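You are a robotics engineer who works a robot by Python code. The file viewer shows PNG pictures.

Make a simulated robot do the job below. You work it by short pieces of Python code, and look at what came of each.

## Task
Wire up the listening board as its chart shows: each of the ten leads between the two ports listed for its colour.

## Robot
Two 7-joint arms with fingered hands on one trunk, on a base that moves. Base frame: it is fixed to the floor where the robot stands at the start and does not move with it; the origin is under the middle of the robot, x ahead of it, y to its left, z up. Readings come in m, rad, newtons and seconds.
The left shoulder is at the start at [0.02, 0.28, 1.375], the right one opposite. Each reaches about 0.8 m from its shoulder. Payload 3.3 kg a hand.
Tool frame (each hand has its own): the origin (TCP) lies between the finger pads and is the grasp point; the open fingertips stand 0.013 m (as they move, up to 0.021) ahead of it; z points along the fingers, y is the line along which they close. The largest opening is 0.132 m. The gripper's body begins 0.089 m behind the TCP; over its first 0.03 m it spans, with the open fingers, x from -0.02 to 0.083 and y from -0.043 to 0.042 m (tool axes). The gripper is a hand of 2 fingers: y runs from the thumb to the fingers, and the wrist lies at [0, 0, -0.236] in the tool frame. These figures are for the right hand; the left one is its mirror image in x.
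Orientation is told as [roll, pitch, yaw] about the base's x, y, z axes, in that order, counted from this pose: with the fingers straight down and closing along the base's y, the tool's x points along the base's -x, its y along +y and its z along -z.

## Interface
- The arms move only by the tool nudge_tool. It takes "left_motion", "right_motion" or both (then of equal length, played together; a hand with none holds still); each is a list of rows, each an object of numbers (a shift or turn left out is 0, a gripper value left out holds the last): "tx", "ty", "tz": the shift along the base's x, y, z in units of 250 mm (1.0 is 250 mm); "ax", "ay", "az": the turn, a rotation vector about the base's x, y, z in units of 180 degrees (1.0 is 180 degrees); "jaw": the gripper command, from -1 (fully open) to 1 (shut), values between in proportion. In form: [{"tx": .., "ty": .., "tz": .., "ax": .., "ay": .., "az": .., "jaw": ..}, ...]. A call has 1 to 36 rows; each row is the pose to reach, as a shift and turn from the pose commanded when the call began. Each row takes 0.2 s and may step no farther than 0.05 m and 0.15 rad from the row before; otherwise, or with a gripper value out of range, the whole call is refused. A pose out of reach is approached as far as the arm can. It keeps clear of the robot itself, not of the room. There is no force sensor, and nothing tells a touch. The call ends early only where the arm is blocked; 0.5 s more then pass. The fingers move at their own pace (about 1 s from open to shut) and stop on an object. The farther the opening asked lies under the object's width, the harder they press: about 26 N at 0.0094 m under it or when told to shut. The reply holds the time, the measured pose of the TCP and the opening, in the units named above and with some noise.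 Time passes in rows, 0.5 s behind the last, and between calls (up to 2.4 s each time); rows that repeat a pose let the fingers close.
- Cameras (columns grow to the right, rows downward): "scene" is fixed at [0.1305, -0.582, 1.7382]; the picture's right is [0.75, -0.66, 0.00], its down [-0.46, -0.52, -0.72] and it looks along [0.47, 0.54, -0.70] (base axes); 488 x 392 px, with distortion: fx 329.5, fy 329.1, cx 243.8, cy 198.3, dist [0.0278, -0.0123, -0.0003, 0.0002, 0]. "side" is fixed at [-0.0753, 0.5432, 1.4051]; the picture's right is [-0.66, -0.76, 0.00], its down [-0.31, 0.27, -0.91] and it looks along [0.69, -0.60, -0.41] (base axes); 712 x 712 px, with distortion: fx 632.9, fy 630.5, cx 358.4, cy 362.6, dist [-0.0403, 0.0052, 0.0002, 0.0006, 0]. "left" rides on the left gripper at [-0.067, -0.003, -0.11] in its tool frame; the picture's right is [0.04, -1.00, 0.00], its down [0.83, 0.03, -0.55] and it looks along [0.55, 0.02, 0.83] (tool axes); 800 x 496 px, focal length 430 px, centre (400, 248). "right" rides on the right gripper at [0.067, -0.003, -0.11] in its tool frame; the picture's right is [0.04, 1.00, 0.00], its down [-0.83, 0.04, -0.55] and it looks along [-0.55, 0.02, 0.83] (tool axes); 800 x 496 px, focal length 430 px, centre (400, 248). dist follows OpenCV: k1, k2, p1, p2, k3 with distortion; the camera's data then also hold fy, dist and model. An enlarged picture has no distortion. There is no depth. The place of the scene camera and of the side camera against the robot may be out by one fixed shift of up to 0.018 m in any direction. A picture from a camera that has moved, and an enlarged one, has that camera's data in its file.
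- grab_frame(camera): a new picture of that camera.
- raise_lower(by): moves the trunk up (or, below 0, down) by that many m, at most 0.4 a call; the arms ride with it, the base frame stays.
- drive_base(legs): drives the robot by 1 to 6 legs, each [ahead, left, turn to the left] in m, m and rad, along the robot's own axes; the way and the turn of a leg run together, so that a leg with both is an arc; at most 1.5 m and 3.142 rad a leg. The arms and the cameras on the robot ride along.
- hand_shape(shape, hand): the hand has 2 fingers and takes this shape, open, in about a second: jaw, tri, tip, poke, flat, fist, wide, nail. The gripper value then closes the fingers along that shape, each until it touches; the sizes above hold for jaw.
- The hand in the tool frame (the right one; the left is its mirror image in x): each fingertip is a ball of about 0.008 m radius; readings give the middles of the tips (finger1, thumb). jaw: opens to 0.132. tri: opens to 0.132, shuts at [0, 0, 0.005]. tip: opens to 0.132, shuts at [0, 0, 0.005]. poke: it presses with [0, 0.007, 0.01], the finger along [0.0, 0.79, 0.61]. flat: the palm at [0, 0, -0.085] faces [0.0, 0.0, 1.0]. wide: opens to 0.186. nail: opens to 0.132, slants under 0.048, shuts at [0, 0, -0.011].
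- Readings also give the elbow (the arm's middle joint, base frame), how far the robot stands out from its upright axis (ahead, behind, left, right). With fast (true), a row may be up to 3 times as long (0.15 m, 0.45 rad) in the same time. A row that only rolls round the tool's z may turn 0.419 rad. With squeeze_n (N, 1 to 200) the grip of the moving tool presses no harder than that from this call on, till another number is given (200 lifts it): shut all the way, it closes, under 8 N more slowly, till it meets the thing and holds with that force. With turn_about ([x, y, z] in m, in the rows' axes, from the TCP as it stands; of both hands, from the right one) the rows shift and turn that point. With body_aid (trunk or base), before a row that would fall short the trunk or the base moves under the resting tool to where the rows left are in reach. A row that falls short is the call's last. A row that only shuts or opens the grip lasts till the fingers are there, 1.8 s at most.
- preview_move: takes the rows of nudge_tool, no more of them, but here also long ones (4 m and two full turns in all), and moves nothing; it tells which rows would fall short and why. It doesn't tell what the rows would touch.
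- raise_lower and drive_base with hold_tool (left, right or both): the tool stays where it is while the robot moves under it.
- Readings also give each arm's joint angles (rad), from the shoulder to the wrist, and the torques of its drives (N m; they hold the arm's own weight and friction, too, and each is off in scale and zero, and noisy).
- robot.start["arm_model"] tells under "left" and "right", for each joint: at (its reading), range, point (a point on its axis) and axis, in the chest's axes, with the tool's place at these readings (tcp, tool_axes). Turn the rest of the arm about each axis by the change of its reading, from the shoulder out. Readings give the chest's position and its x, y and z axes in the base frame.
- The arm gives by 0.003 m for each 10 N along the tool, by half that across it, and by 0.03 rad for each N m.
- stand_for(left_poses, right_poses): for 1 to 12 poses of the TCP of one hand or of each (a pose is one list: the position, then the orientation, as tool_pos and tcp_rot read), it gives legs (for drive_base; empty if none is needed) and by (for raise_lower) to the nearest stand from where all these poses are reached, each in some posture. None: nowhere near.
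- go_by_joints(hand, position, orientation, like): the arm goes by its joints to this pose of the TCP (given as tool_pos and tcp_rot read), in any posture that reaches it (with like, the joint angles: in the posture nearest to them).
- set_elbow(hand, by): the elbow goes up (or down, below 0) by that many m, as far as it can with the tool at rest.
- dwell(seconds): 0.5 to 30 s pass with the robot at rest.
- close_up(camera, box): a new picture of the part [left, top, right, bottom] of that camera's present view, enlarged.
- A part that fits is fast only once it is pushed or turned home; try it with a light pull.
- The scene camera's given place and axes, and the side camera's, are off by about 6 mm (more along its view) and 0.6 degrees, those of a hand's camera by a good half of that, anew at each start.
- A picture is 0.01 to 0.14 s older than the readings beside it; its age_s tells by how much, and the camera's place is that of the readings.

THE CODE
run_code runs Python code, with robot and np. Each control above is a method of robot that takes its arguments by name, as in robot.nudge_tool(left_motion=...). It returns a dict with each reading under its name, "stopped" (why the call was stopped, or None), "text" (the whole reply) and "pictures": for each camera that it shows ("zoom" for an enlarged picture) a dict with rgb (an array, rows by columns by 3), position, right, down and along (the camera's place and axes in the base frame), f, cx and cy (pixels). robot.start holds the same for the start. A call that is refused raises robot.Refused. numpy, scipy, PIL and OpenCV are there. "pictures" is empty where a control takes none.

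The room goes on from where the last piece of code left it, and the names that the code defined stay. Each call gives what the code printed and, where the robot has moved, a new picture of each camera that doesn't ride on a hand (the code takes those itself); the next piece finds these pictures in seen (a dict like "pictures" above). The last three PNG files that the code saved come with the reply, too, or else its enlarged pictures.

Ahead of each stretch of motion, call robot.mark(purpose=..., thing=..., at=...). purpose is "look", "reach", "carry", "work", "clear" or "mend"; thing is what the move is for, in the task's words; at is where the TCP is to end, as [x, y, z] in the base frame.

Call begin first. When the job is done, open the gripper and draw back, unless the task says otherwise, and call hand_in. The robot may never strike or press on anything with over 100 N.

Request:
begin()

```text
The code runs in /workdir/runs/start0.
clock: 0.0
left_tool_pos: [0.4317, 0.1564, 1.3467]
left_tcp_rot: [0.0, 0.002, 0.002]
left_finger_gap: 0.1318
left_shape: jaw
left_fingertips: [[-0.0002, 0.0738, 0.0047], [0.0, -0.0745, 0.0058]]
left_joint angles: [2.557, -0.105, -2.522, 1.157, -1.098, 1.285, -2.07]
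left_joint torques: [11.33, 4.03, 1.64, -4.79, -0.11, -0.1, -0.09]
left_elbow: [0.1972, 0.2335, 1.6055]
right_tool_pos: [0.2723, -0.081, 1.3555]
right_tcp_rot: [0.001, 0.001, 0.0]
right_finger_gap: 0.132
right_shape: jaw
right_fingertips: [[-0.0004, 0.074, 0.0051], [-0.0003, -0.0738, 0.0054]]
right_joint angles: [2.576, 0.096, -1.658, 1.681, -1.461, 0.991, 1.597]
right_joint torques: [10.45, 2.64, 2.98, -2.59, -0.01, 0.12, -0.05]
right_elbow: [0.1806, -0.2792, 1.6179]
trunk travel left (down, up): [-0.656, 0.105]
robot x, y, heading: [0.0027, 0.0026, -0.002]
stands out: [0.522, 0.28, 0.337, 0.343]
chest position: [0.005, -0.0017, 1.3737]
chest axes: [[1.0, 0.0, -0.005], [0.0, 1.0, 0.0], [0.005, 0.0, 1.0]]
at 0 s; pictures: scene, side
```

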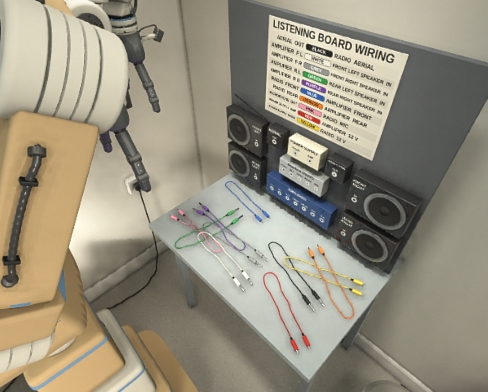

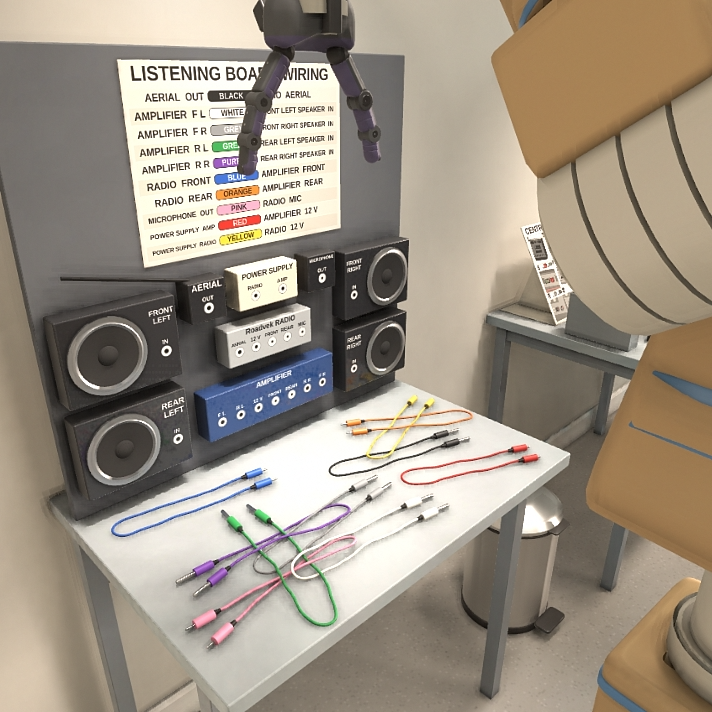

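```python
import json
print({k:(v if k!='pictures' else None) for k,v in robot.start.items() if k not in('text',)})
for k,p in robot.start['pictures'].items(): print(k,{a:b for a,b in p.items() if a!='rgb'})
r=robot.close_up(camera='scene',box=[255,5,420,165])
r=robot.close_up(camera='side',box=[100,50,360,280])
r=robot.close_up(camera='side',box=[140,230,420,460])
```

```text
{'stopped': None, 'clock': 0.0, 'left_tool_pos': [0.4317, 0.1564, 1.3467], 'left_tcp_rot': [0.0, 0.002, 0.002], 'left_finger_gap': 0.1318, 'left_shape': 'jaw', 'left_fingertips': [[-0.0002, 0.0738, 0.0047], [0.0, -0.0745, 0.0058]], 'left_joint angles': [2.557, -0.105, -2.522, 1.157, -1.098, 1.285, -2.07], 'left_joint torques': [11.33, 4.03, 1.64, -4.79, -0.11, -0.1, -0.09], 'left_elbow': [0.1972, 0.2335, 1.6055], 'right_tool_pos': [0.2723, -0.081, 1.3555], 'right_tcp_rot': [0.001, 0.001, 0.0], 'right_finger_gap': 0.132, 'right_shape': 'jaw', 'right_fingertips': [[-0.0004, 0.074, 0.0051], [-0.0003, -0.0738, 0.0054]], 'right_joint angles': [2.576, 0.096, -1.658, 1.681, -1.461, 0.991, 1.597], 'right_joint torques': [10.45, 2.64, 2.98, -2.59, -0.01, 0.12, -0.05], 'right_elbow': [0.1806, -0.2792, 1.6179], 'trunk travel left (down, up)': [-0.656, 0.105], 'robot x, y, heading': [0.0027, 0.0026, -0.002], 'stands out': [0.522, 0.28, 0.337, 0.343], 'chest position': [0.005, -0.0017, 1.3737], 'chest axes': [[1.0, 0.0, -0.005], [0.0, 1.0, 0.0], [0.005, 0.0, 1.0]], 'pictures': None, 'arm_model': {'left': {'at': [2.55621, -0.10542, -2.52252, 1.15803, -1.09781, 1.28543, -2.07048], 'range': [[-1.15192, 2.96706], [-0.40143, 2.56563], [-2.56563, 2.56563], [0.03491, 2.51327], [-1.46608, 1.46608], [-2.00713, 2.00713], [-3.00197, 3.00197]], 'point': [[0.0156, 0.2141, 0.001], [0.0156, 0.2802, 0.001], [0.0633, 0.271, 0.0735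], [0.1931, 0.2332, 0.2287], [0.3607, 0.124, 0.2315], [0.4203, 0.1566, 0.2119], [0.4207, 0.1566, 0.1569]], 'axis': [[0.0, -1.0, 0.0], [-0.8353, 0.0, 0.5498], [-0.5467, 0.1052, -0.8307], [0.5319, 0.8099, -0.2475], [-0.2414, -0.1351, -0.961], [-0.4802, 0.8771, -0.0027], [-0.0058, -0.0001, 1.0]], 'slides': [False, False, False, False, False, False, False], 'tcp': [0.4217, 0.1566, -0.0245], 'tool_axes': [[-1.0, -0.0013, -0.0058], [-0.0013, 1.0, 0.0001], [0.0058, 0.0001, -1.0]]}, 'right': {'at': [2.57593, 0.09564, -1.65789, 1.6811, -1.46049, 0.99047, 1.59767], 'range': [[-1.15192, 2.96706], [-0.40143, 2.56563], [-2.56563, 2.56563], [0.03491, 2.51327], [-1.46608, 1.46608], [-2.00713, 2.00713], [-3.00197, 3.00197]], 'point': [[0.0156, -0.2142, 0.0009], [0.0156, -0.2802, 0.0009], [0.062, -0.2886, 0.0745], [0.1737, -0.28, 0.2471], [0.2019, -0.0823, 0.2593], [0.2614, -0.0807, 0.2209], [0.2618, -0.0806, 0.1659]], 'axis': [[0.0, -1.0, 0.0], [0.8459, 0.0, -0.5333], [0.5309, -0.0955, 0.8421], [-0.8383, 0.0866, 0.5383], [0.5413, 0.0143, 0.8407], [-0.0275, 0.9996, 0.0007], [0.008, 0.0009, -1.0]], 'slides': [False, False, False, False, False, False, False], 'tcp': [0.2633, -0.0804, -0.0154], 'tool_axes': [[-1.0, -0.0006, -0.008], [-0.0007, 1.0, 0.0009], [0.008, 0.0009, -1.0]]}}}
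scene {'position': array([ 0.1305, -0.582 ,  1.7382]), 'right': array([ 0.7523, -0.6588,  0.    ]), 'down': array([-0.4596, -0.5248, -0.7165]), 'along': array([ 0.472 ,  0.539 , -0.6976]), 'f': 329.5, 'cx': 243.8, 'cy': 198.3, 'fy': 329.1, 'dist': array([ 0.0278, -0.0123, -0.0003,  0.0002,  0.    ]), 'model': 'radial', 'age_s': 0.058}
right {'position': array([ 0.2047, -0.0822,  1.4659]), 'right': array([-0.0421,  0.9991,  0.0014]), 'down': array([0.8325, 0.0343, 0.5529]), 'along': array([ 0.5524,  0.0244, -0.8332]), 'f': 429.9, 'cx': 400.0, 'cy': 248.0, 'age_s': 0.037}
left {'position': array([0.499 , 0.1538, 1.4565]), 'right': array([-3.830e-02, -9.992e-01, -6.000e-04]), 'down': array([-0.8315,  0.0316,  0.5547]), 'along': array([-0.5542,  0.0217, -0.8321]), 'f': 429.9, 'cx': 400.0, 'cy': 248.0, 'age_s': 0.037}
side {'position': array([-0.0753,  0.5432,  1.4051]), 'right': array([-0.6551, -0.7555,  0.    ]), 'down': array([-0.3092,  0.2681, -0.9124]), 'along': array([ 0.6894, -0.5978, -0.4092]), 'f': 632.9, 'cx': 358.4, 'cy': 362.6, 'fy': 630.5, 'dist': array([-0.0403,  0.0052,  0.0002,  0.0006,  0.    ]), 'model': 'radial', 'age_s': 0.08}
at 0 s; pictures: 002_zoom.png, 003_zoom.png, 004_zoom.png
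```

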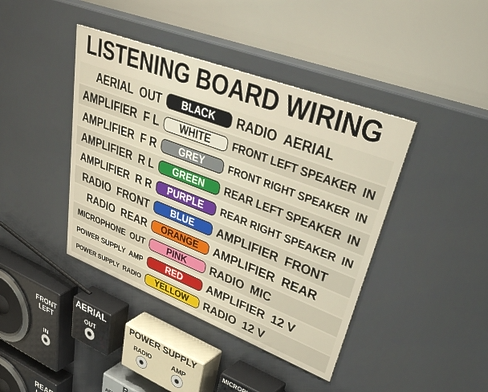

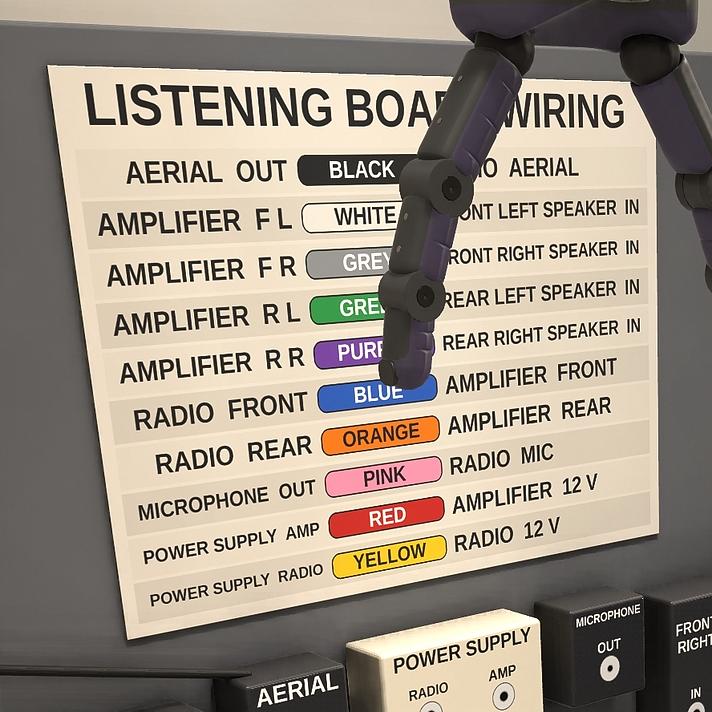

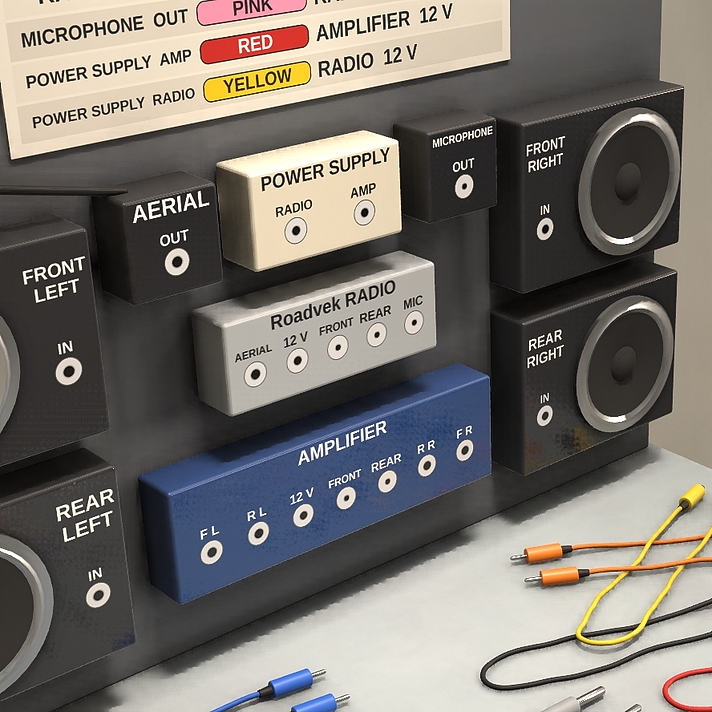

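```python
from PIL import Image
import cv2
def save(p,name):
    Image.fromarray(np.asarray(p['rgb'] if isinstance(p,dict) else p).astype(np.uint8)).save(name)
def zoom(cam,box,name=None):
    p=robot.close_up(camera=cam,box=[int(b) for b in box])['pictures']['zoom']
    if name: save(p,name)
    return p
def grab(cam,name=None):
    p=robot.grab_frame(camera=cam)['pictures'][cam]
    if name: save(p,name)
    return p
Z={}
Z['s1']=zoom('side',[90,440,390,690],'a.png')
Z['s2']=zoom('side',[320,370,560,560],'b.png')
Z['c1']=zoom('scene',[160,170,380,360],'c.png')
print({a:b for a,b in Z['s1'].items() if a!='rgb'},Z['s1']['rgb'].shape)
```

```text
{'position': array([-0.0753,  0.5432,  1.4051]), 'right': array([-0.6551, -0.7555,  0.    ]), 'down': array([-0.3092,  0.2681, -0.9124]), 'along': array([ 0.6894, -0.5978, -0.4092]), 'f': 1476.2, 'cx': 637.7, 'cy': -125.0, 'age_s': 0.08} (712, 712, 3)
at 0 s; pictures: a.png, b.png, c.png
```

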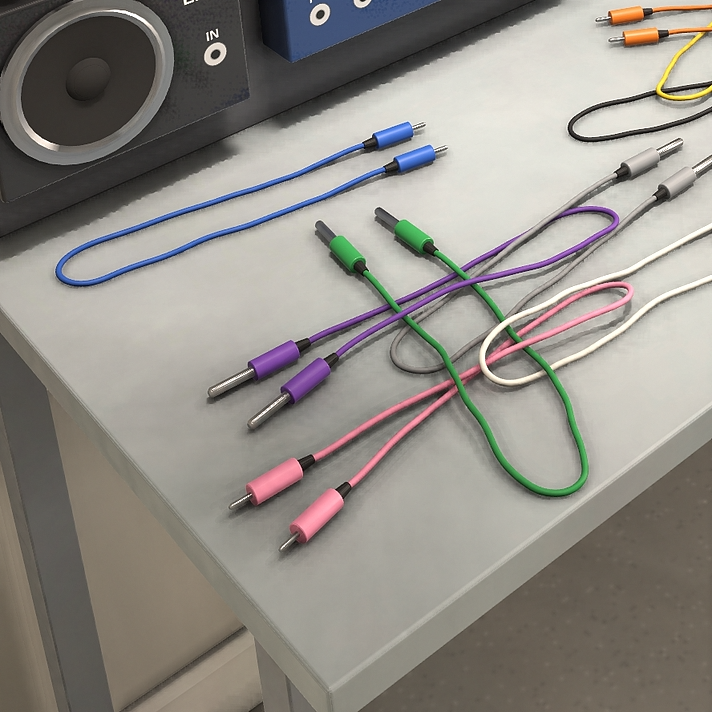

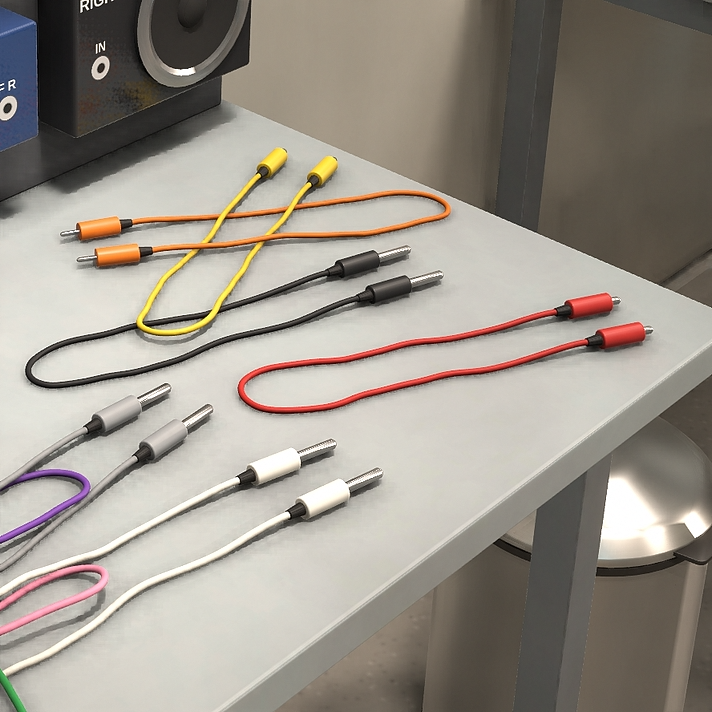

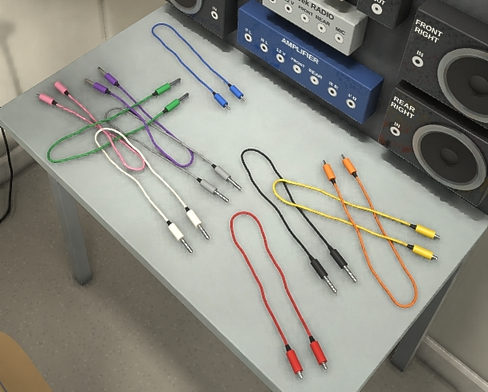

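```python
L0=grab('left','l.png');R0=grab('right','r.png')
print({a:b for a,b in R0.items() if a!='rgb'})
import inspect
print([m for m in dir(robot) if not m.startswith('_')])
```

```text
{'position': array([ 0.2047, -0.0822,  1.4659]), 'right': array([-0.0421,  0.9991,  0.0014]), 'down': array([0.8325, 0.0343, 0.5529]), 'along': array([ 0.5524,  0.0244, -0.8332]), 'f': 429.9, 'cx': 400.0, 'cy': 248.0, 'age_s': 0.037}
['Refused', 'start']
at 0 s; pictures: l.png, r.png
```

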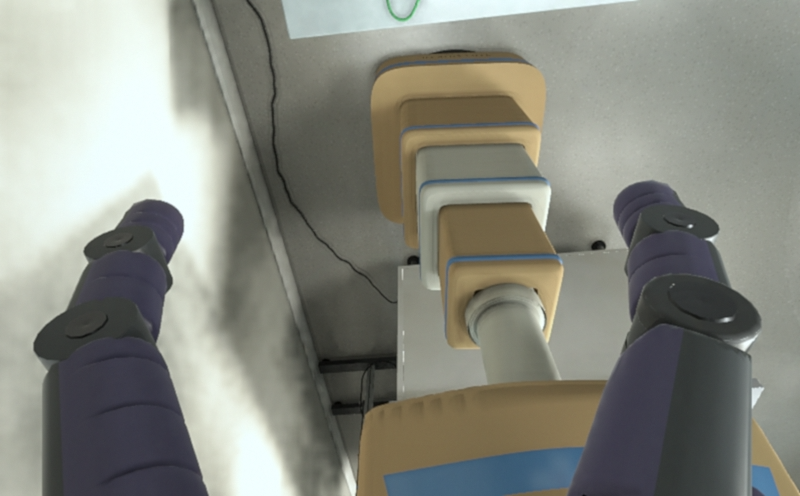

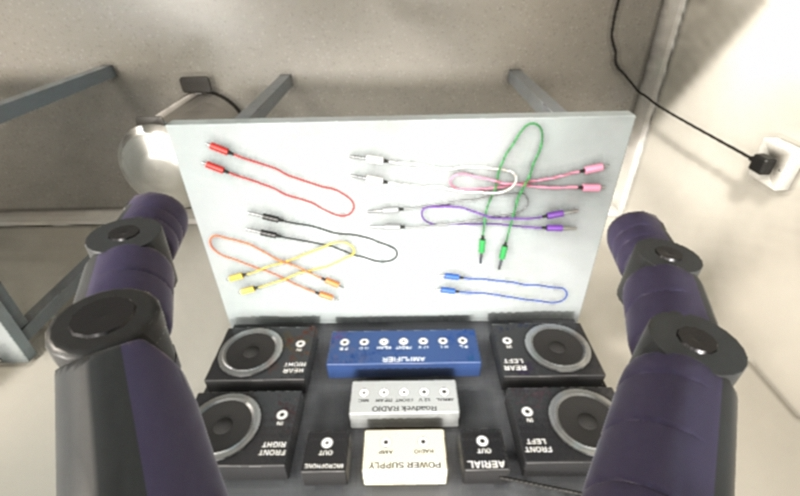

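```python
import time
def cam(p): return {k:v for k,v in p.items() if k!='rgb'}
def axes(p):
    M=np.array([p['right'],p['down'],p['along']],float)
    U,_,Vt=np.linalg.svd(M); return U@Vt
def proj(p,X):
    X=np.asarray(X,float); q=(X-p['position'])@axes(p).T
    x=q[...,0]/q[...,2]; y=q[...,1]/q[...,2]
    if 'dist' in p:
        k1,k2,p1,p2,k3=p['dist']; r2=x*x+y*y; s=1+k1*r2+k2*r2*r2+k3*r2**3
        x,y=x*s+2*p1*x*y+p2*(r2+2*x*x), y*s+p1*(r2+2*y*y)+2*p2*x*y
    return np.stack([p['f']*x+p['cx'],p.get('fy',p['f'])*y+p['cy']],-1)
def ray(p,uv):
    u,v=uv
    x=(u-p['cx'])/p['f']; y=(v-p['cy'])/p.get('fy',p['f'])
    if 'dist' in p:
        x,y=cv2.undistortPoints(np.array([[[x,y]]],float),np.eye(3),np.array(p['dist'],float))[0,0]
    d=np.array([x,y,1.])@axes(p); return np.array(p['position'],float),d/np.linalg.norm(d)
def tri(rays):
    A=np.zeros((3,3));b=np.zeros(3)
    for o,d in rays:
        M=np.eye(3)-np.outer(d,d);A+=M;b+=M@o
    X=np.linalg.solve(A,b)
    return X,[np.linalg.norm(np.cross(X-o,d)) for o,d in rays]
t=time.time()
Z['rp']=zoom('right',[270,320,550,490],'a.png')
Z['cp']=zoom('scene',[245,125,375,245],'b.png')
Z['sp']=zoom('side',[150,245,375,470],'c.png')
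print(time.time()-t)
for k in('rp','cp','sp'):print(cam(Z[k]))
```

```text
3.512388229370117
{'position': array([ 0.2047, -0.0822,  1.4659]), 'right': array([-0.0421,  0.9991,  0.0014]), 'down': array([0.8325, 0.0343, 0.5529]), 'along': array([ 0.5524,  0.0244, -0.8332]), 'f': 1228.3, 'cx': 371.4, 'cy': -200.6, 'age_s': 0.037}
{'position': array([ 0.1305, -0.582 ,  1.7382]), 'right': array([ 0.7523, -0.6588,  0.    ]), 'down': array([-0.4596, -0.5248, -0.7165]), 'along': array([ 0.472 ,  0.539 , -0.6976]), 'f': 1075.5, 'cx': 28.7, 'cy': 238.9, 'age_s': 0.058}
{'position': array([-0.0753,  0.5432,  1.4051]), 'right': array([-0.6551, -0.7555,  0.    ]), 'down': array([-0.3092,  0.2681, -0.9124]), 'along': array([ 0.6894, -0.5978, -0.4092]), 'f': 1982.7, 'cx': 658.3, 'cy': 372.2, 'age_s': 0.08}
at 0 s; pictures: a.png, b.png, c.png
```

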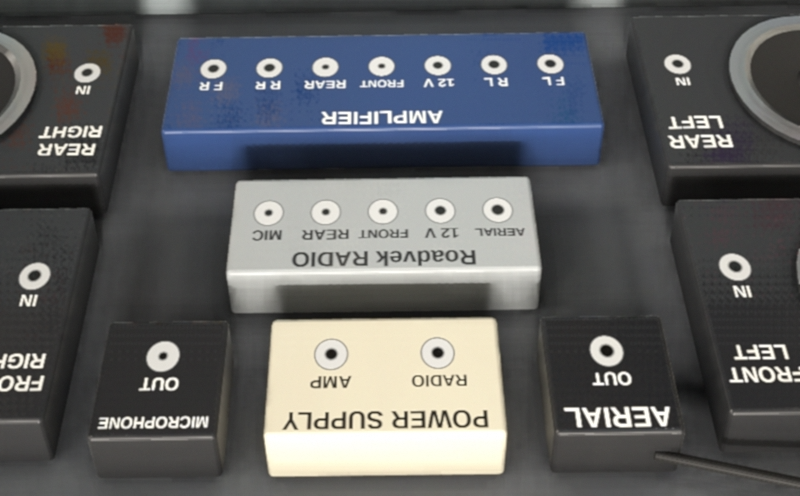

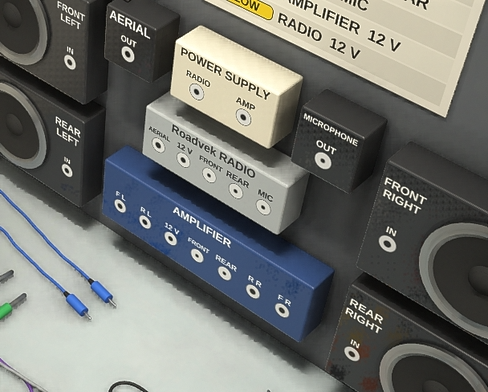

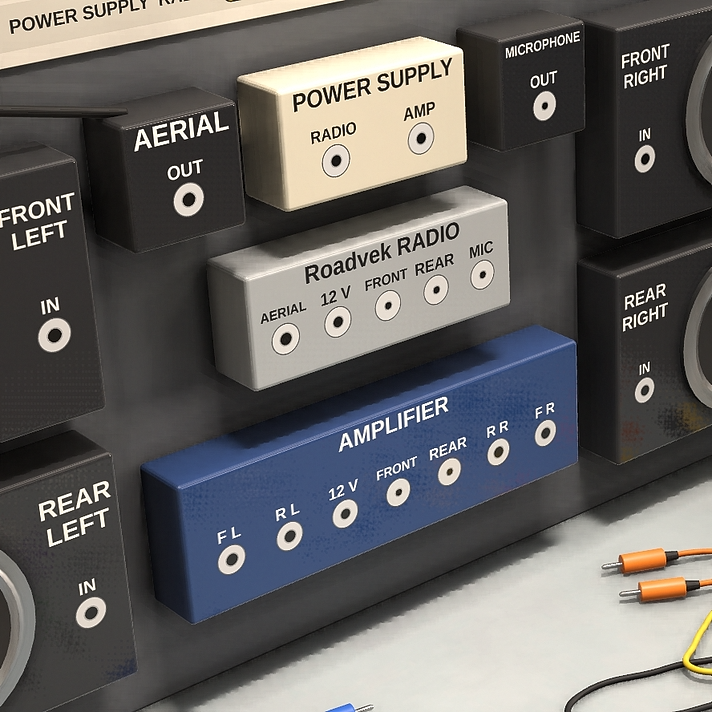

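```python
names=['A_FL','A_RL','A_12','A_FRONT','A_REAR','A_RR','A_FR','R_AER','R_12','R_FRONT','R_REAR','R_MIC','P_RADIO','P_AMP','AER','MIC','S_FL','S_RL','S_FR','S_RR']
px={'rp':[(550,63),(493,64),(438,65),(382,66),(326,67),(269,68),(213,68),(497,209),(440,210),(383,211),(325,212),(268,212),(437,353),(331,354),(606,351),(163,356),(734,266),(677,63),(35,275),(87,72)],
'cp':[(121,206),(145,222),(171,239),(197,255),(224,273),(253,291),(282,310),(159,144),(183,160),(209,175),(235,191),(263,207),(196,91),(243,117),(128,54),(323,160),(69,62),(66,170),(388,243),(353,354)],
'sp':[(231,559),(290,536),(345,513),(398,492),(449,471),(498,451),(545,432),(286,339),(338,322),(388,305),(436,289),(483,274),(336,161),(421,138),(188,199),(544,106),(54,334),(90,612),(645,158),(645,389)]}
P0={}
for i,n in enumerate(names):
    X,e=tri([ray(Z[k],px[k][i]) for k in px]);P0[n]=X
    print(n,X.round(4),np.round(e,4))
FULL={'scene':robot.start['pictures']['scene'],'side':robot.start['pictures']['side'],'right':R0,'left':L0}
def zoom_at(c,uv,z=6,name=None):
    h,w=FULL[c]['rgb'].shape[:2]
    bw,bh=w/z,h/z
    l=min(max(uv[0]-bw/2,0),w-bw);t=min(max(uv[1]-bh/2,0),h-bh)
    return zoom(c,[round(l),round(t),round(l+bw),round(t+bh)],name)
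a=zoom_at('side',proj(FULL['side'],P0['R_12']),6,'a.png');print(cam(a))
a=zoom_at('side',(205,600),6,'b.png')
a=zoom_at('right',(570,205),6,'c.png')
```

```text
A_FL [0.8499 0.0741 0.8386] [0.0061 0.0108 0.0051]
A_RL [0.8513 0.0337 0.8392] [0.0056 0.0108 0.0054]
A_12 [ 0.8541 -0.0063  0.839 ] [0.0055 0.0104 0.0051]
A_FRONT [ 0.8562 -0.0461  0.8395] [0.0055 0.0111 0.0057]
A_REAR [ 0.8582 -0.0862  0.8397] [0.0053 0.0106 0.0055]
A_RR [ 0.8612 -0.1269  0.8396] [0.0054 0.0109 0.0056]
A_FR [ 0.8632 -0.1671  0.8395] [0.0057 0.011  0.0054]
R_AER [0.8521 0.0255 0.9642] [0.0054 0.0112 0.0061]
R_12 [ 0.8534 -0.0106  0.9641] [0.0047 0.0102 0.0057]
R_FRONT [ 0.8557 -0.0467  0.9644] [0.0048 0.0103 0.0057]
R_REAR [ 0.8573 -0.0829  0.9647] [0.0045 0.0099 0.0055]
R_MIC [ 0.8595 -0.1193  0.9646] [0.0049 0.0105 0.0057]
P_RADIO [ 0.8534 -0.0167  1.0613] [0.004  0.01   0.0061]
P_AMP [ 0.8571 -0.0771  1.0612] [0.004  0.0097 0.0058]
AER [0.8487 0.0786 1.0609] [0.0043 0.0094 0.0055]
MIC [ 0.8633 -0.1725  1.0608] [0.0041 0.0101 0.0062]
S_FL [0.8425 0.1643 1.0082] [0.005  0.0096 0.0049]
S_RL [0.8426 0.165  0.8422] [0.0061 0.0107 0.0047]
S_FR [ 0.8682 -0.2578  1.0078] [0.0047 0.0107 0.0061]
S_RR [ 0.869  -0.258   0.8413] [0.0055 0.0111 0.0057]
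{'position': array([-0.0753,  0.5432,  1.4051]), 'right': array([-0.6551, -0.7555,  0.    ]), 'down': array([-0.3092,  0.2681, -0.9124]), 'along': array([ 0.6894, -0.5978, -0.4092]), 'f': 3760.2, 'cx': 978.2, 'cy': 464.2, 'age_s': 0.08}
at 0 s; pictures: a.png, b.png, c.png
```

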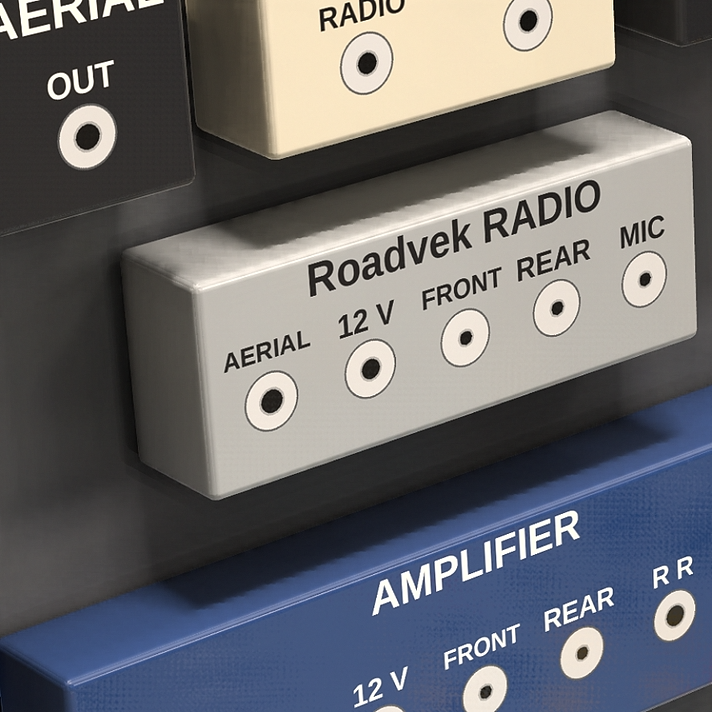

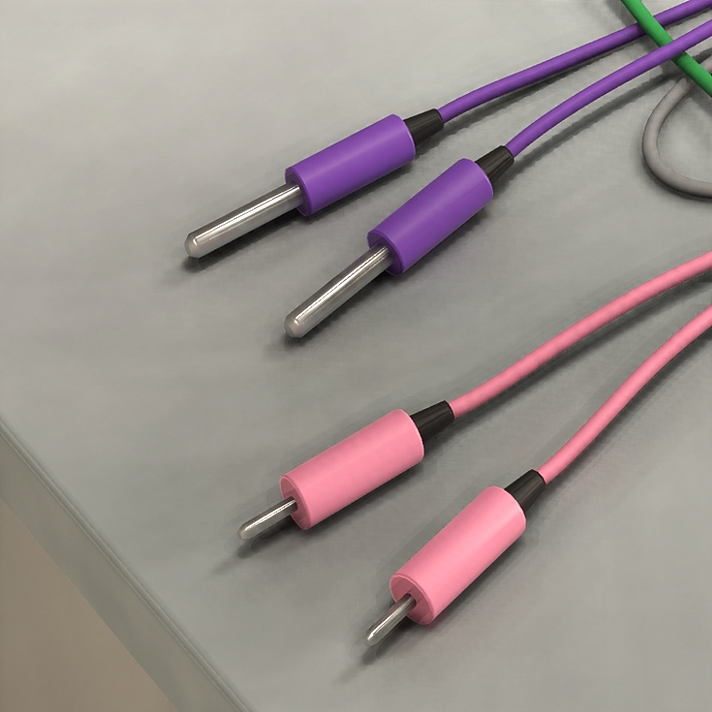

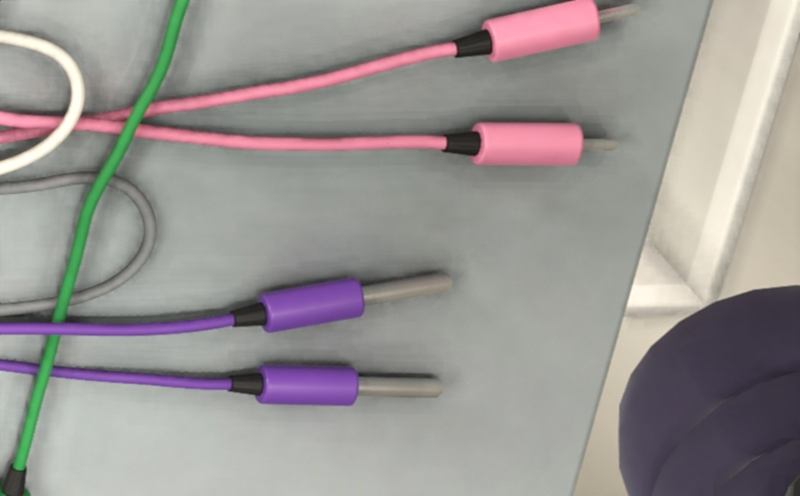

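```python
from scipy import ndimage as ndi
from scipy.optimize import least_squares
from scipy.spatial.transform import Rotation as Rot
def find_port(p,uv,rad,search=1.2):
    """dark disc enclosed by a pale ring near uv; rad = ring radius in px"""
    im=np.asarray(p['rgb']).astype(float); g=im.min(2)*0.5+im.mean(2)*0.5
    h,w=g.shape; R=int(rad*(1.3+search))
    x0,x1=max(0,int(uv[0])-R),min(w,int(uv[0])+R+1); y0,y1=max(0,int(uv[1])-R),min(h,int(uv[1])+R+1)
    if x1-x0<8 or y1-y0<8: return None
    c=ndi.gaussian_filter(g[y0:y1,x0:x1],0.7)
    hi=np.percentile(c,97); lo=c.min()
    best=None
    for fr in (0.5,):
        m=c<lo+(hi-lo)*fr
        lab,n=ndi.label(m)
        for i in range(1,n+1):
            mm=lab==i; a=mm.sum()
            if a<0.012*np.pi*rad*rad or a>0.3*np.pi*rad*rad: continue
            ys,xs=np.nonzero(mm)
            if ys.min()==0 or xs.min()==0 or ys.max()==c.shape[0]-1 or xs.max()==c.shape[1]-1: continue
            cnt=max(cv2.findContours(mm.astype(np.uint8),cv2.RETR_EXTERNAL,cv2.CHAIN_APPROX_NONE)[0],key=len)
            ev=np.linalg.eigvalsh(np.cov(np.array([xs,ys]))+np.eye(2)/12)
            fill=a/(4*np.pi*np.sqrt(ev[0]*ev[1]))
            if fill<0.93 or ev[0]/ev[1]<0.12: continue
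            k=max(2,int(rad*0.14))
            d1=ndi.binary_dilation(mm,iterations=k); d2=ndi.binary_dilation(d1,iterations=max(1,k//2))&~d1
            ring=np.median(c[d2]); 
            if ring<lo+(hi-lo)*0.75: continue
            dk=np.percentile(c[mm],30)
            wgt=np.clip((ring*0.93-c)/(ring*0.93-dk-8),0,1)*d1
            yy,xx=np.mgrid[:c.shape[0],:c.shape[1]]
            cx=(wgt*xx).sum()/wgt.sum()+x0+.5; cy=(wgt*yy).sum()/wgt.sum()+y0+.5
            dist=np.hypot(cx-uv[0],cy-uv[1])
            if dist<rad*search and (best is None or dist<best[0]): best=(dist,np.array([cx,cy]),2*np.sqrt(ev[1]))
    return None if best is None else best[1:]
OBS=[]  # (camera name, cam dict, point name, uv, hand pose or None)
tiles=[]
for c,k in (('right','rp'),('scene','cp'),('side','sp')):
    row=[]
    for i,n in enumerate(names):
        o,d=ray(Z[k],px[k][i]); X=o+d*np.linalg.norm(P0[n]-o)
        p=zoom_at(c,proj(FULL[c],X),6); uv=proj(p,X); rad=0.0095*p['f']/np.linalg.norm(X-o)
        r=find_port(p,uv,rad)
        if r is None: print('miss',c,n); continue
        OBS.append((c,cam(p),n,r[0])); 
        im=cv2.getRectSubPix(np.ascontiguousarray(p['rgb']).astype(np.uint8),(80,80),(float(r[0][0]-.5),float(r[0][1]-.5)))
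        im=cv2.resize(im,(160,160),interpolation=cv2.INTER_CUBIC); cv2.drawMarker(im,(80,80),(255,0,0),cv2.MARKER_CROSS,8,1); row.append(im)
        if c=='side': print(n,'hole dia',round(2*r[1]/p['f']*np.linalg.norm(X-o)*1000,1))
    while len(row)<20: row.append(np.zeros((160,160,3),np.uint8))
    tiles+= [np.hstack(row[:10]),np.hstack(row[10:])]
save(np.vstack(tiles),'a.png')
```

```text
miss scene A_FRONT
miss scene A_REAR
A_FL hole dia 8.1
A_RL hole dia 8.0
A_12 hole dia 7.0
A_FRONT hole dia 4.9
A_REAR hole dia 4.9
A_RR hole dia 7.6
A_FR hole dia 7.5
R_AER hole dia 7.8
R_12 hole dia 6.7
R_FRONT hole dia 4.8
R_REAR hole dia 4.7
R_MIC hole dia 4.7
P_RADIO hole dia 6.9
P_AMP hole dia 6.8
AER hole dia 7.9
MIC hole dia 4.7
S_FL hole dia 7.9
S_RL hole dia 8.4
S_FR hole dia 7.5
S_RR hole dia 7.6
at 0 s; pictures: a.png
```

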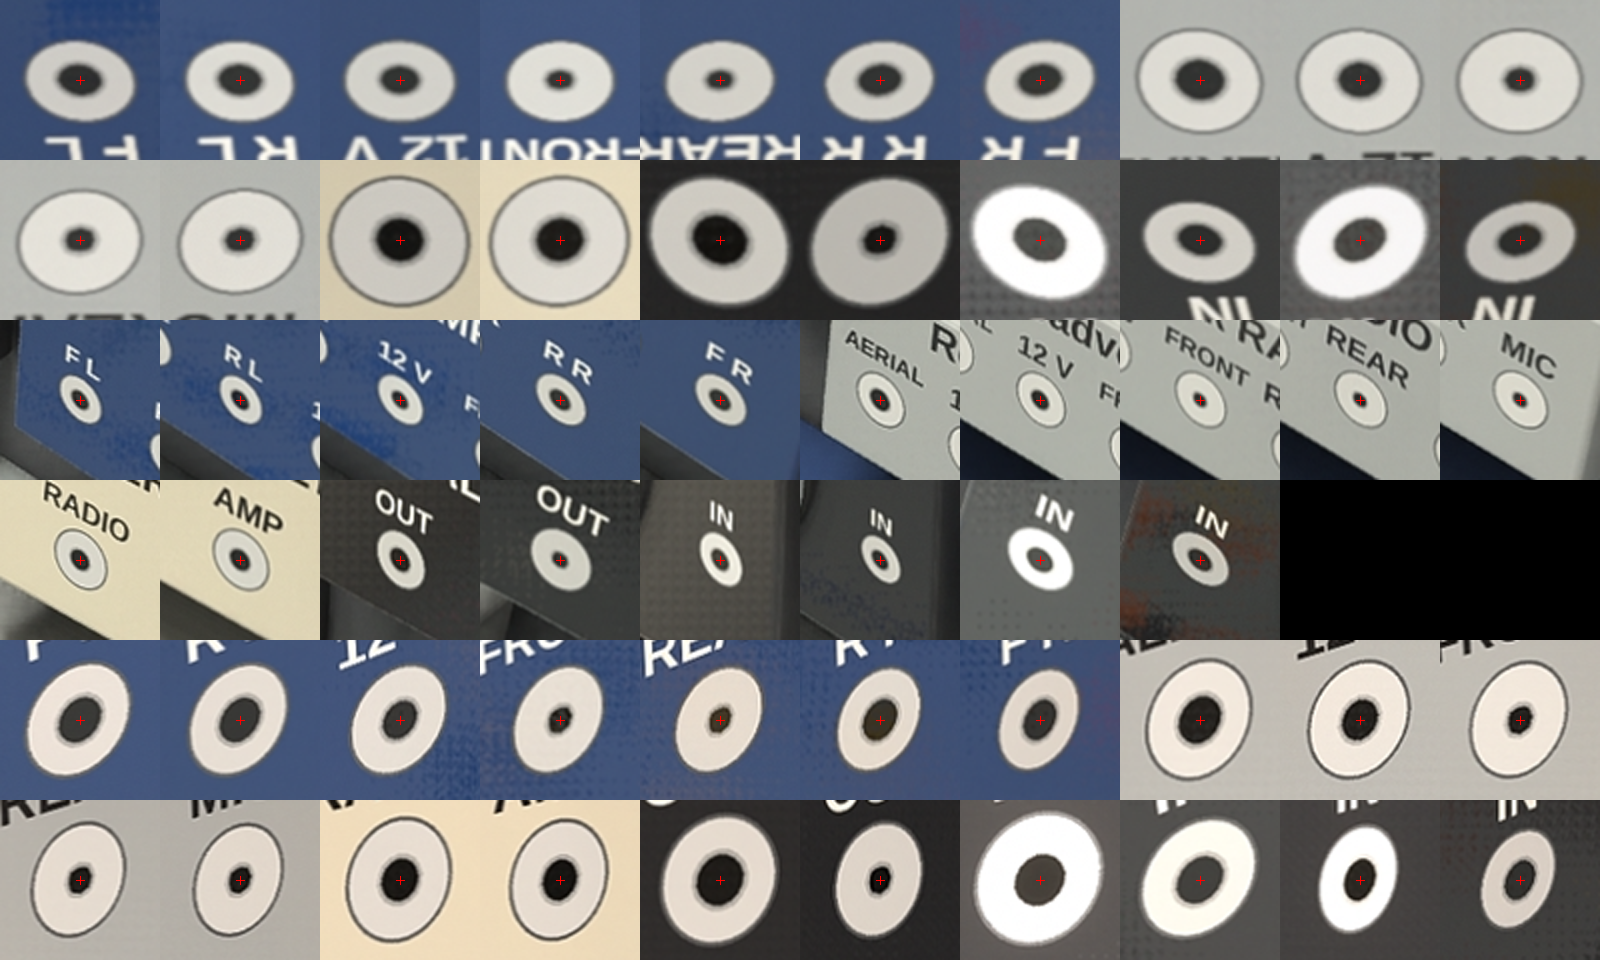

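```python
Z['rt1']=zoom('right',[190,130,470,305],'a.png')
Z['rt2']=zoom('right',[345,120,625,305],'b.png')
print(cam(Z['rt1']),cam(Z['rt2']))
```

```text
{'position': array([ 0.2047, -0.0822,  1.4659]), 'right': array([-0.0421,  0.9991,  0.0014]), 'down': array([0.8325, 0.0343, 0.5529]), 'along': array([ 0.5524,  0.0244, -0.8332]), 'f': 1218.4, 'cx': 598.4, 'cy': 334.4, 'age_s': 0.037} {'position': array([ 0.2047, -0.0822,  1.4659]), 'right': array([-0.0421,  0.9991,  0.0014]), 'down': array([0.8325, 0.0343, 0.5529]), 'along': array([ 0.5524,  0.0244, -0.8332]), 'f': 1152.6, 'cx': 172.1, 'cy': 343.2, 'age_s': 0.037}
at 0 s; pictures: a.png, b.png
```

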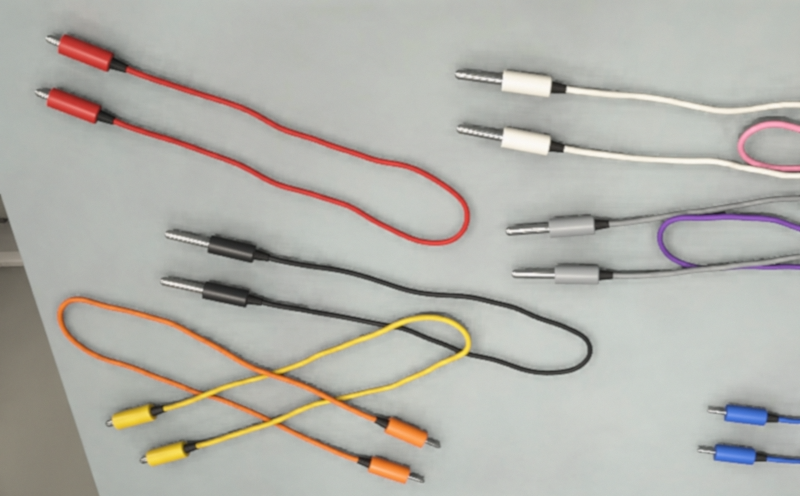

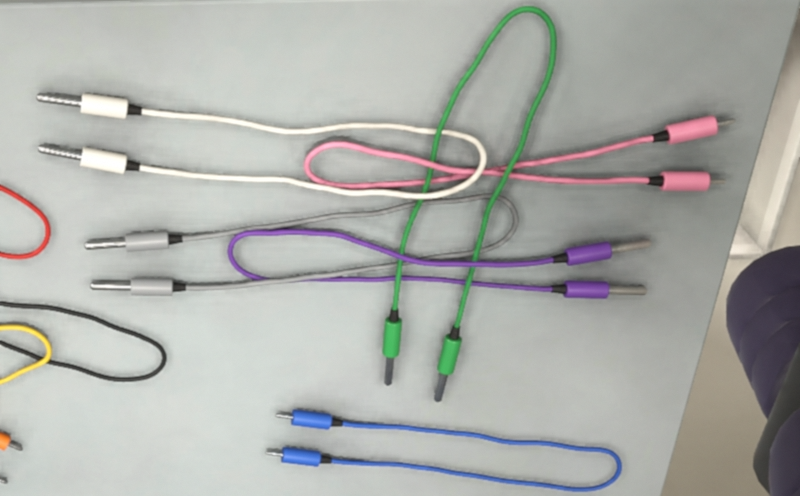

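```python
pk={'red1':('rt1',(85,52),(47,37),'s2',(620,336),(293,361)),'red2':('rt1',(73,105),(37,92),'s2',(588,305),(318,352)),
'white1':('rt1',(526,83),(456,75),'s2',(323,498),(176,232)),'white2':('rt1',(526,140),(458,128),'s2',(273,466),(194,218)),
'black1':('rt1',(232,248),(166,235),'s2',(388,290),(318,268)),'black2':('rt1',(225,294),(161,281),'s2',(358,263),(338,258)),
'grey1':('rt1',(571,225),(506,230),'s2',(163,439),(207,186)),'grey2':('rt1',(576,274),(512,273),'s2',(117,413),(222,172)),
'yellow1':('rt1',(132,416),(106,424),'s2',(322,170),(423,253)),'yellow2':('rt1',(165,454),(141,460),'s2',(272,162),(425,231)),
'orange1':('rt1',(406,431),(440,444),'s2',(118,255),(329,172)),'orange2':('rt1',(389,469),(424,479),'s2',(99,229),(349,166)),
'blue1':('rt1',(746,414),(708,409),'s1',(414,158),(220,100)),'blue2':('rt1',(735,454),(698,449),'s1',(392,134),(236,91)),
'pink1':('rt2',(692,129),(735,122),'s1',(318,514),(47,98)),'pink2':('rt2',(686,181),(726,181),'s1',(274,481),(62,88)),
'purple1':('rt2',(589,253),(650,242),'s1',(307,379),(99,87)),'purple2':('rt2',(587,290),(646,290),'s1',(274,359),(110,78)),
'green1':('rt2',(392,340),(389,385),'s1',(413,234),(171,105)),'green2':('rt2',(449,355),(437,401),'s1',(347,252),(162,89))}
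OBSP=[]
for n,(k,b,t,k2,b2,b3) in pk.items():
    OBSP+=[('right',cam(Z[k]),n,np.array(b)+.5),('side',cam(Z[k2]),n,np.array(b2)+.5),('scene',cam(Z['c1']),n,np.array(b3)+.5)]
CORR={c:np.zeros(6) for c in('scene','side','right','left')}
def fix(c,p,corr=None):
    """camera data with the mount error taken out (error in the camera's own axes)"""
    k=(CORR if corr is None else corr)[c]; A=axes(p); q=dict(p)
    q['position']=np.array(p['position'])+k[:3]@A
    B=Rot.from_rotvec(k[3:]).as_matrix().T@A
    q['right'],q['down'],q['along']=B; return q
def bundle(obs,sig,X0,cams=('scene','side','right')):
    pts=sorted({o[2] for o in obs}); idx={n:i for i,n in enumerate(pts)}
    x0=np.concatenate([np.concatenate([CORR[c] for c in cams]),np.zeros(3),np.concatenate([X0[n] for n in pts])]); nc=6*len(cams)
    def f(x):
        corr={c:x[6*i:6*i+6] for i,c in enumerate(cams)}; sh=x[nc:nc+3]; X=x[nc+3:].reshape(-1,3)
        r=[(proj(fix(c,p,corr),X[idx[n]])-uv)/s for (c,p,n,uv),s in zip(obs,sig)]
        for c in cams:
            if c in('scene','side'): r+=[(corr[c][:3]-axes(FULL[c])@sh)/np.array([.003,.003,.005]),corr[c][3:]/0.006]
            else: r+=[corr[c][:3]/.002,corr[c][3:]/0.0035]
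        r.append(sh/0.008)
        return np.concatenate(r)
    s=least_squares(f,x0,x_scale=0.001)
    return {c:s.x[6*i:6*i+6] for i,c in enumerate(cams)},{n:s.x[nc+3:].reshape(-1,3)[idx[n]] for n in pts},s
X0=dict(P0)
for n in pk: X0[n]=tri([ray(o[1],o[3]) for o in OBSP if o[2]==n])[0]
co,X1,s=bundle(OBS+OBSP,[0.3]*len(OBS)+[1.0]*len(OBSP),X0)
print({c:v.round(4) for c,v in co.items()},s.x[18:21].round(4))
print('rms',np.sqrt(np.mean(s.fun[:2*len(OBS)]**2))*.3,np.sqrt(np.mean(s.fun[2*len(OBS):2*len(OBS+OBSP)]**2)))
CORR.update(co)
for n in names+list(pk): print(n,X1[n].round(4))
```

```text
{'scene': array([-0.    ,  0.0025, -0.0042, -0.0069, -0.0052,  0.0019]), 'side': array([ 0.001 , -0.0052, -0.001 ,  0.0001, -0.0018, -0.0061]), 'right': array([ 0.0001, -0.    ,  0.0002, -0.0037, -0.0012, -0.0015])} [-0.0012 -0.0024  0.0028]
rms 0.06714778289848593 0.4460509064693038
A_FL [0.844  0.073  0.8408]
A_RL [0.8464 0.0329 0.8408]
A_12 [ 0.8489 -0.0072  0.8409]
A_FRONT [ 0.8515 -0.0474  0.8409]
A_REAR [ 0.854  -0.0875  0.841 ]
A_RR [ 0.8565 -0.1275  0.8411]
A_FR [ 0.859  -0.1677  0.8411]
R_AER [0.847  0.025  0.9654]
R_12 [ 0.8492 -0.0111  0.9654]
R_FRONT [ 0.8515 -0.0473  0.9654]
R_REAR [ 0.8537 -0.0834  0.9655]
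R_MIC [ 0.856  -0.1194  0.9656]
P_RADIO [ 0.8497 -0.0171  1.0618]
P_AMP [ 0.8535 -0.0773  1.0619]
AER [0.8437 0.0783 1.0617]
MIC [ 0.8594 -0.1726  1.062 ]
S_FL [0.8383 0.1635 1.0084]
S_RL [0.8381 0.1633 0.8428]
S_FR [ 0.8647 -0.2579  1.0089]
S_RR [ 0.8646 -0.258   0.8432]
red1 [ 0.4915 -0.3866  0.7438]
red2 [ 0.5272 -0.401   0.7443]
white1 [ 0.5002 -0.1149  0.7441]
white2 [ 0.5395 -0.1145  0.744 ]
black1 [ 0.6275 -0.3134  0.7439]
black2 [ 0.6639 -0.3227  0.7451]
grey1 [ 0.6002 -0.0831  0.7442]
grey2 [ 0.6378 -0.0788  0.7448]
yellow1 [ 0.7762 -0.4061  0.7439]
yellow2 [ 0.8108 -0.3863  0.7444]
orange1 [ 0.7805 -0.2025  0.7448]
orange2 [ 0.8187 -0.2174  0.7438]
blue1 [0.7537 0.0513 0.7448]
blue2 [0.7921 0.0471 0.7452]
pink1 [0.4998 0.2787 0.7449]
pink2 [0.538  0.2858 0.744 ]
purple1 [0.5952 0.2322 0.7469]
purple2 [0.6263 0.2387 0.7454]
green1 [0.6754 0.1031 0.7458]
green2 [0.6885 0.1487 0.7449]
at 0 s; pictures: none, as the robot has not moved
```

```python
a=zoom('side',[215,0,405,190],'a.png')
a=zoom('scene',[80,0,240,200],'b.png')
a=zoom('right',[0,170,420,496],'c.png')
```

```text
at 0 s; pictures: a.png, b.png, c.png
```

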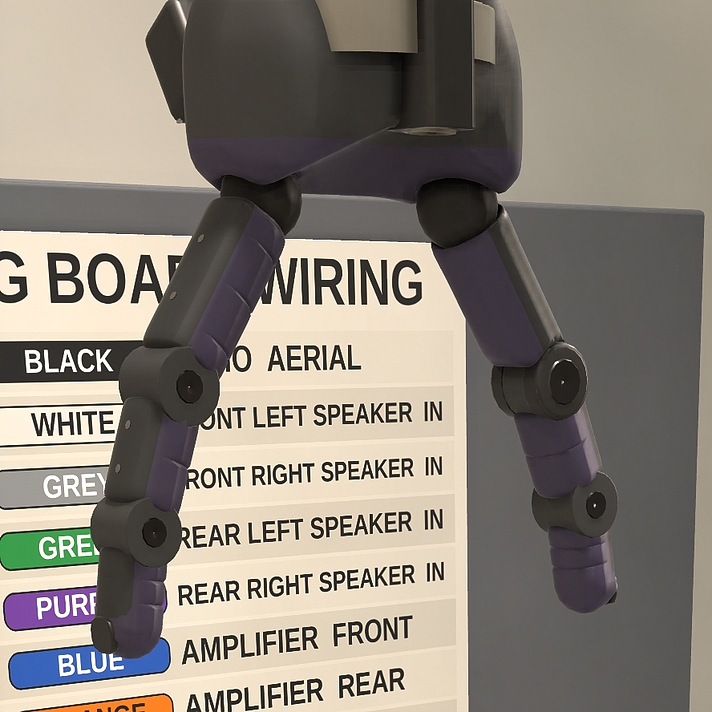

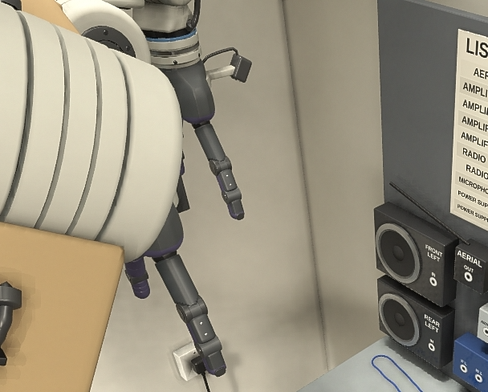

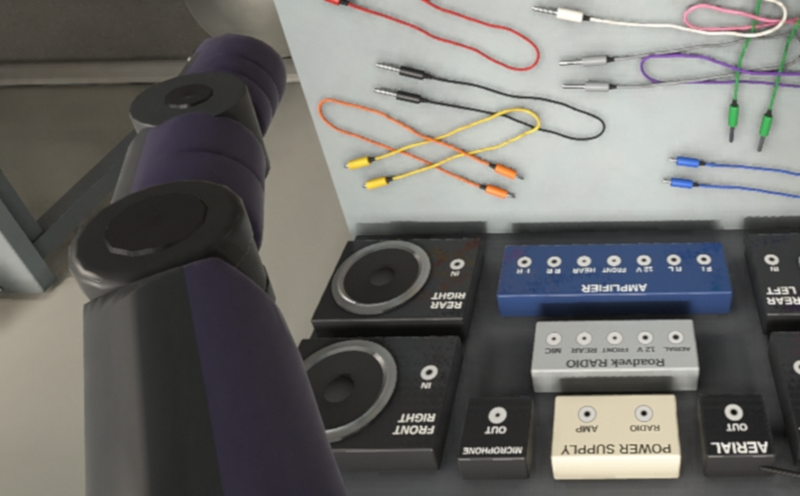

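```python
r=robot.grab_frame(camera='right'); print([k for k in r], r['text'])
AM=robot.start['arm_model']
R0T=np.diag([-1.,1,-1])
def rot_of(rpy): return Rot.from_euler('xyz',rpy).as_matrix()@R0T
def rpy_of(R): return Rot.from_matrix(R@R0T).as_euler('xyz')
def rodr(a,t):
    K=np.array([[0,-a[2],a[1]],[a[2],0,-a[0]],[-a[1],a[0],0]]); return np.eye(3)+np.sin(t)*K+(1-np.cos(t))*K@K
ARM={h:dict(at=np.array(m['at']),rng=np.array(m['range']),pt=np.array(m['point']),ax=np.array(m['axis'])/np.linalg.norm(m['axis'],axis=1)[:,None],tcp=np.array(m['tcp']),T=Rot.from_matrix(np.array(m['tool_axes']).T).as_matrix()) for h,m in AM.items()}
def fk(h,q):
    m=ARM[h]; R=np.eye(3); t=np.zeros(3); P=[];A=[]
    for i in range(7):
        P.append(R@m['pt'][i]+t); A.append(R@m['ax'][i])
        Ri=rodr(m['ax'][i],q[i]-m['at'][i]); t=t+R@(m['pt'][i]-Ri@m['pt'][i]); R=R@Ri
    return R@m['tcp']+t,R@m['T'],np.array(P),np.array(A)
def ik(h,p,R,q0,it=60,center=0.05):
    m=ARM[h]; q=np.array(q0,float); lo,hi=m['rng'].T; mid=(lo+hi)/2; half=(hi-lo)/2
    for k in range(it):
        x,T,P,A=fk(h,q); e=np.r_[p-x,0.3*Rot.from_matrix(R@T.T).as_rotvec()]
        J=np.vstack([np.cross(A,x-P).T,0.3*A.T]); Ji=J.T@np.linalg.inv(J@J.T+1e-4*np.eye(6))
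        u=(q-mid)/half; g=-u**5*center*(4 if k<it-10 else 0)
        dq=Ji@e+(np.eye(7)-Ji@J)@g; n=np.abs(dq).max()
        if n>0.3: dq*=0.3/n
        q=np.clip(q+dq,lo,hi)
        if n<2e-4: break
    x,T,P,A=fk(h,q); err=np.linalg.norm(p-x)+0.3*np.linalg.norm(Rot.from_matrix(R@T.T).as_rotvec())
    return q,err,np.minimum(q-lo,hi-q)
for h in ARM:
    x,T,P,A=fk(h,ARM[h]['at']); print(h,np.linalg.norm(P[3]-P[1]),np.linalg.norm(P[5]-P[3]),np.linalg.norm(x-P[5]))
    x,T,P,A=fk(h,np.array([0,0,0,0,0,0,0.])); print(x.round(3),T.round(2),P.round(3),A.round(2))
```

```text
['stopped', 'text', 'taken', 'pictures'] taken
left 0.2925107519391381 0.24035315683385564 0.23640414547972716
[ 0.018  0.28  -0.795] [[-0.  1.  0.]
 [ 1.  0.  0.]
 [ 0.  0. -1.]] [[ 0.016  0.214  0.001]
 [ 0.016  0.28   0.001]
 [ 0.016  0.28  -0.086]
 [ 0.045  0.28  -0.29 ]
 [ 0.017  0.28  -0.488]
 [ 0.017  0.28  -0.559]
 [ 0.018  0.28  -0.614]] [[ 0. -1.  0.]
 [ 1.  0.  0.]
 [-0. -0.  1.]
 [ 0. -1. -0.]
 [ 1.  0.  0.]
 [ 0. -1. -0.]
 [-0. -0.  1.]]
right 0.29259201971345694 0.21931306390637112 0.23630782890120253
[ 0.018 -0.28  -0.796] [[-0.  1.  0.]
 [ 1.  0.  0.]
 [ 0.  0. -1.]] [[ 0.016 -0.214  0.001]
 [ 0.016 -0.28   0.001]
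 [ 0.016 -0.28  -0.087]
 [ 0.045 -0.28  -0.29 ]
 [ 0.017 -0.28  -0.488]
 [ 0.017 -0.28  -0.559]
 [ 0.018 -0.28  -0.614]] [[ 0. -1.  0.]
 [-1.  0. -0.]
 [ 0. -0. -1.]
 [ 0. -1.  0.]
 [-1. -0. -0.]
 [ 0. -1. -0.]
 [ 0.  0. -1.]]
at 0 s; pictures: none, as the robot has not moved
```

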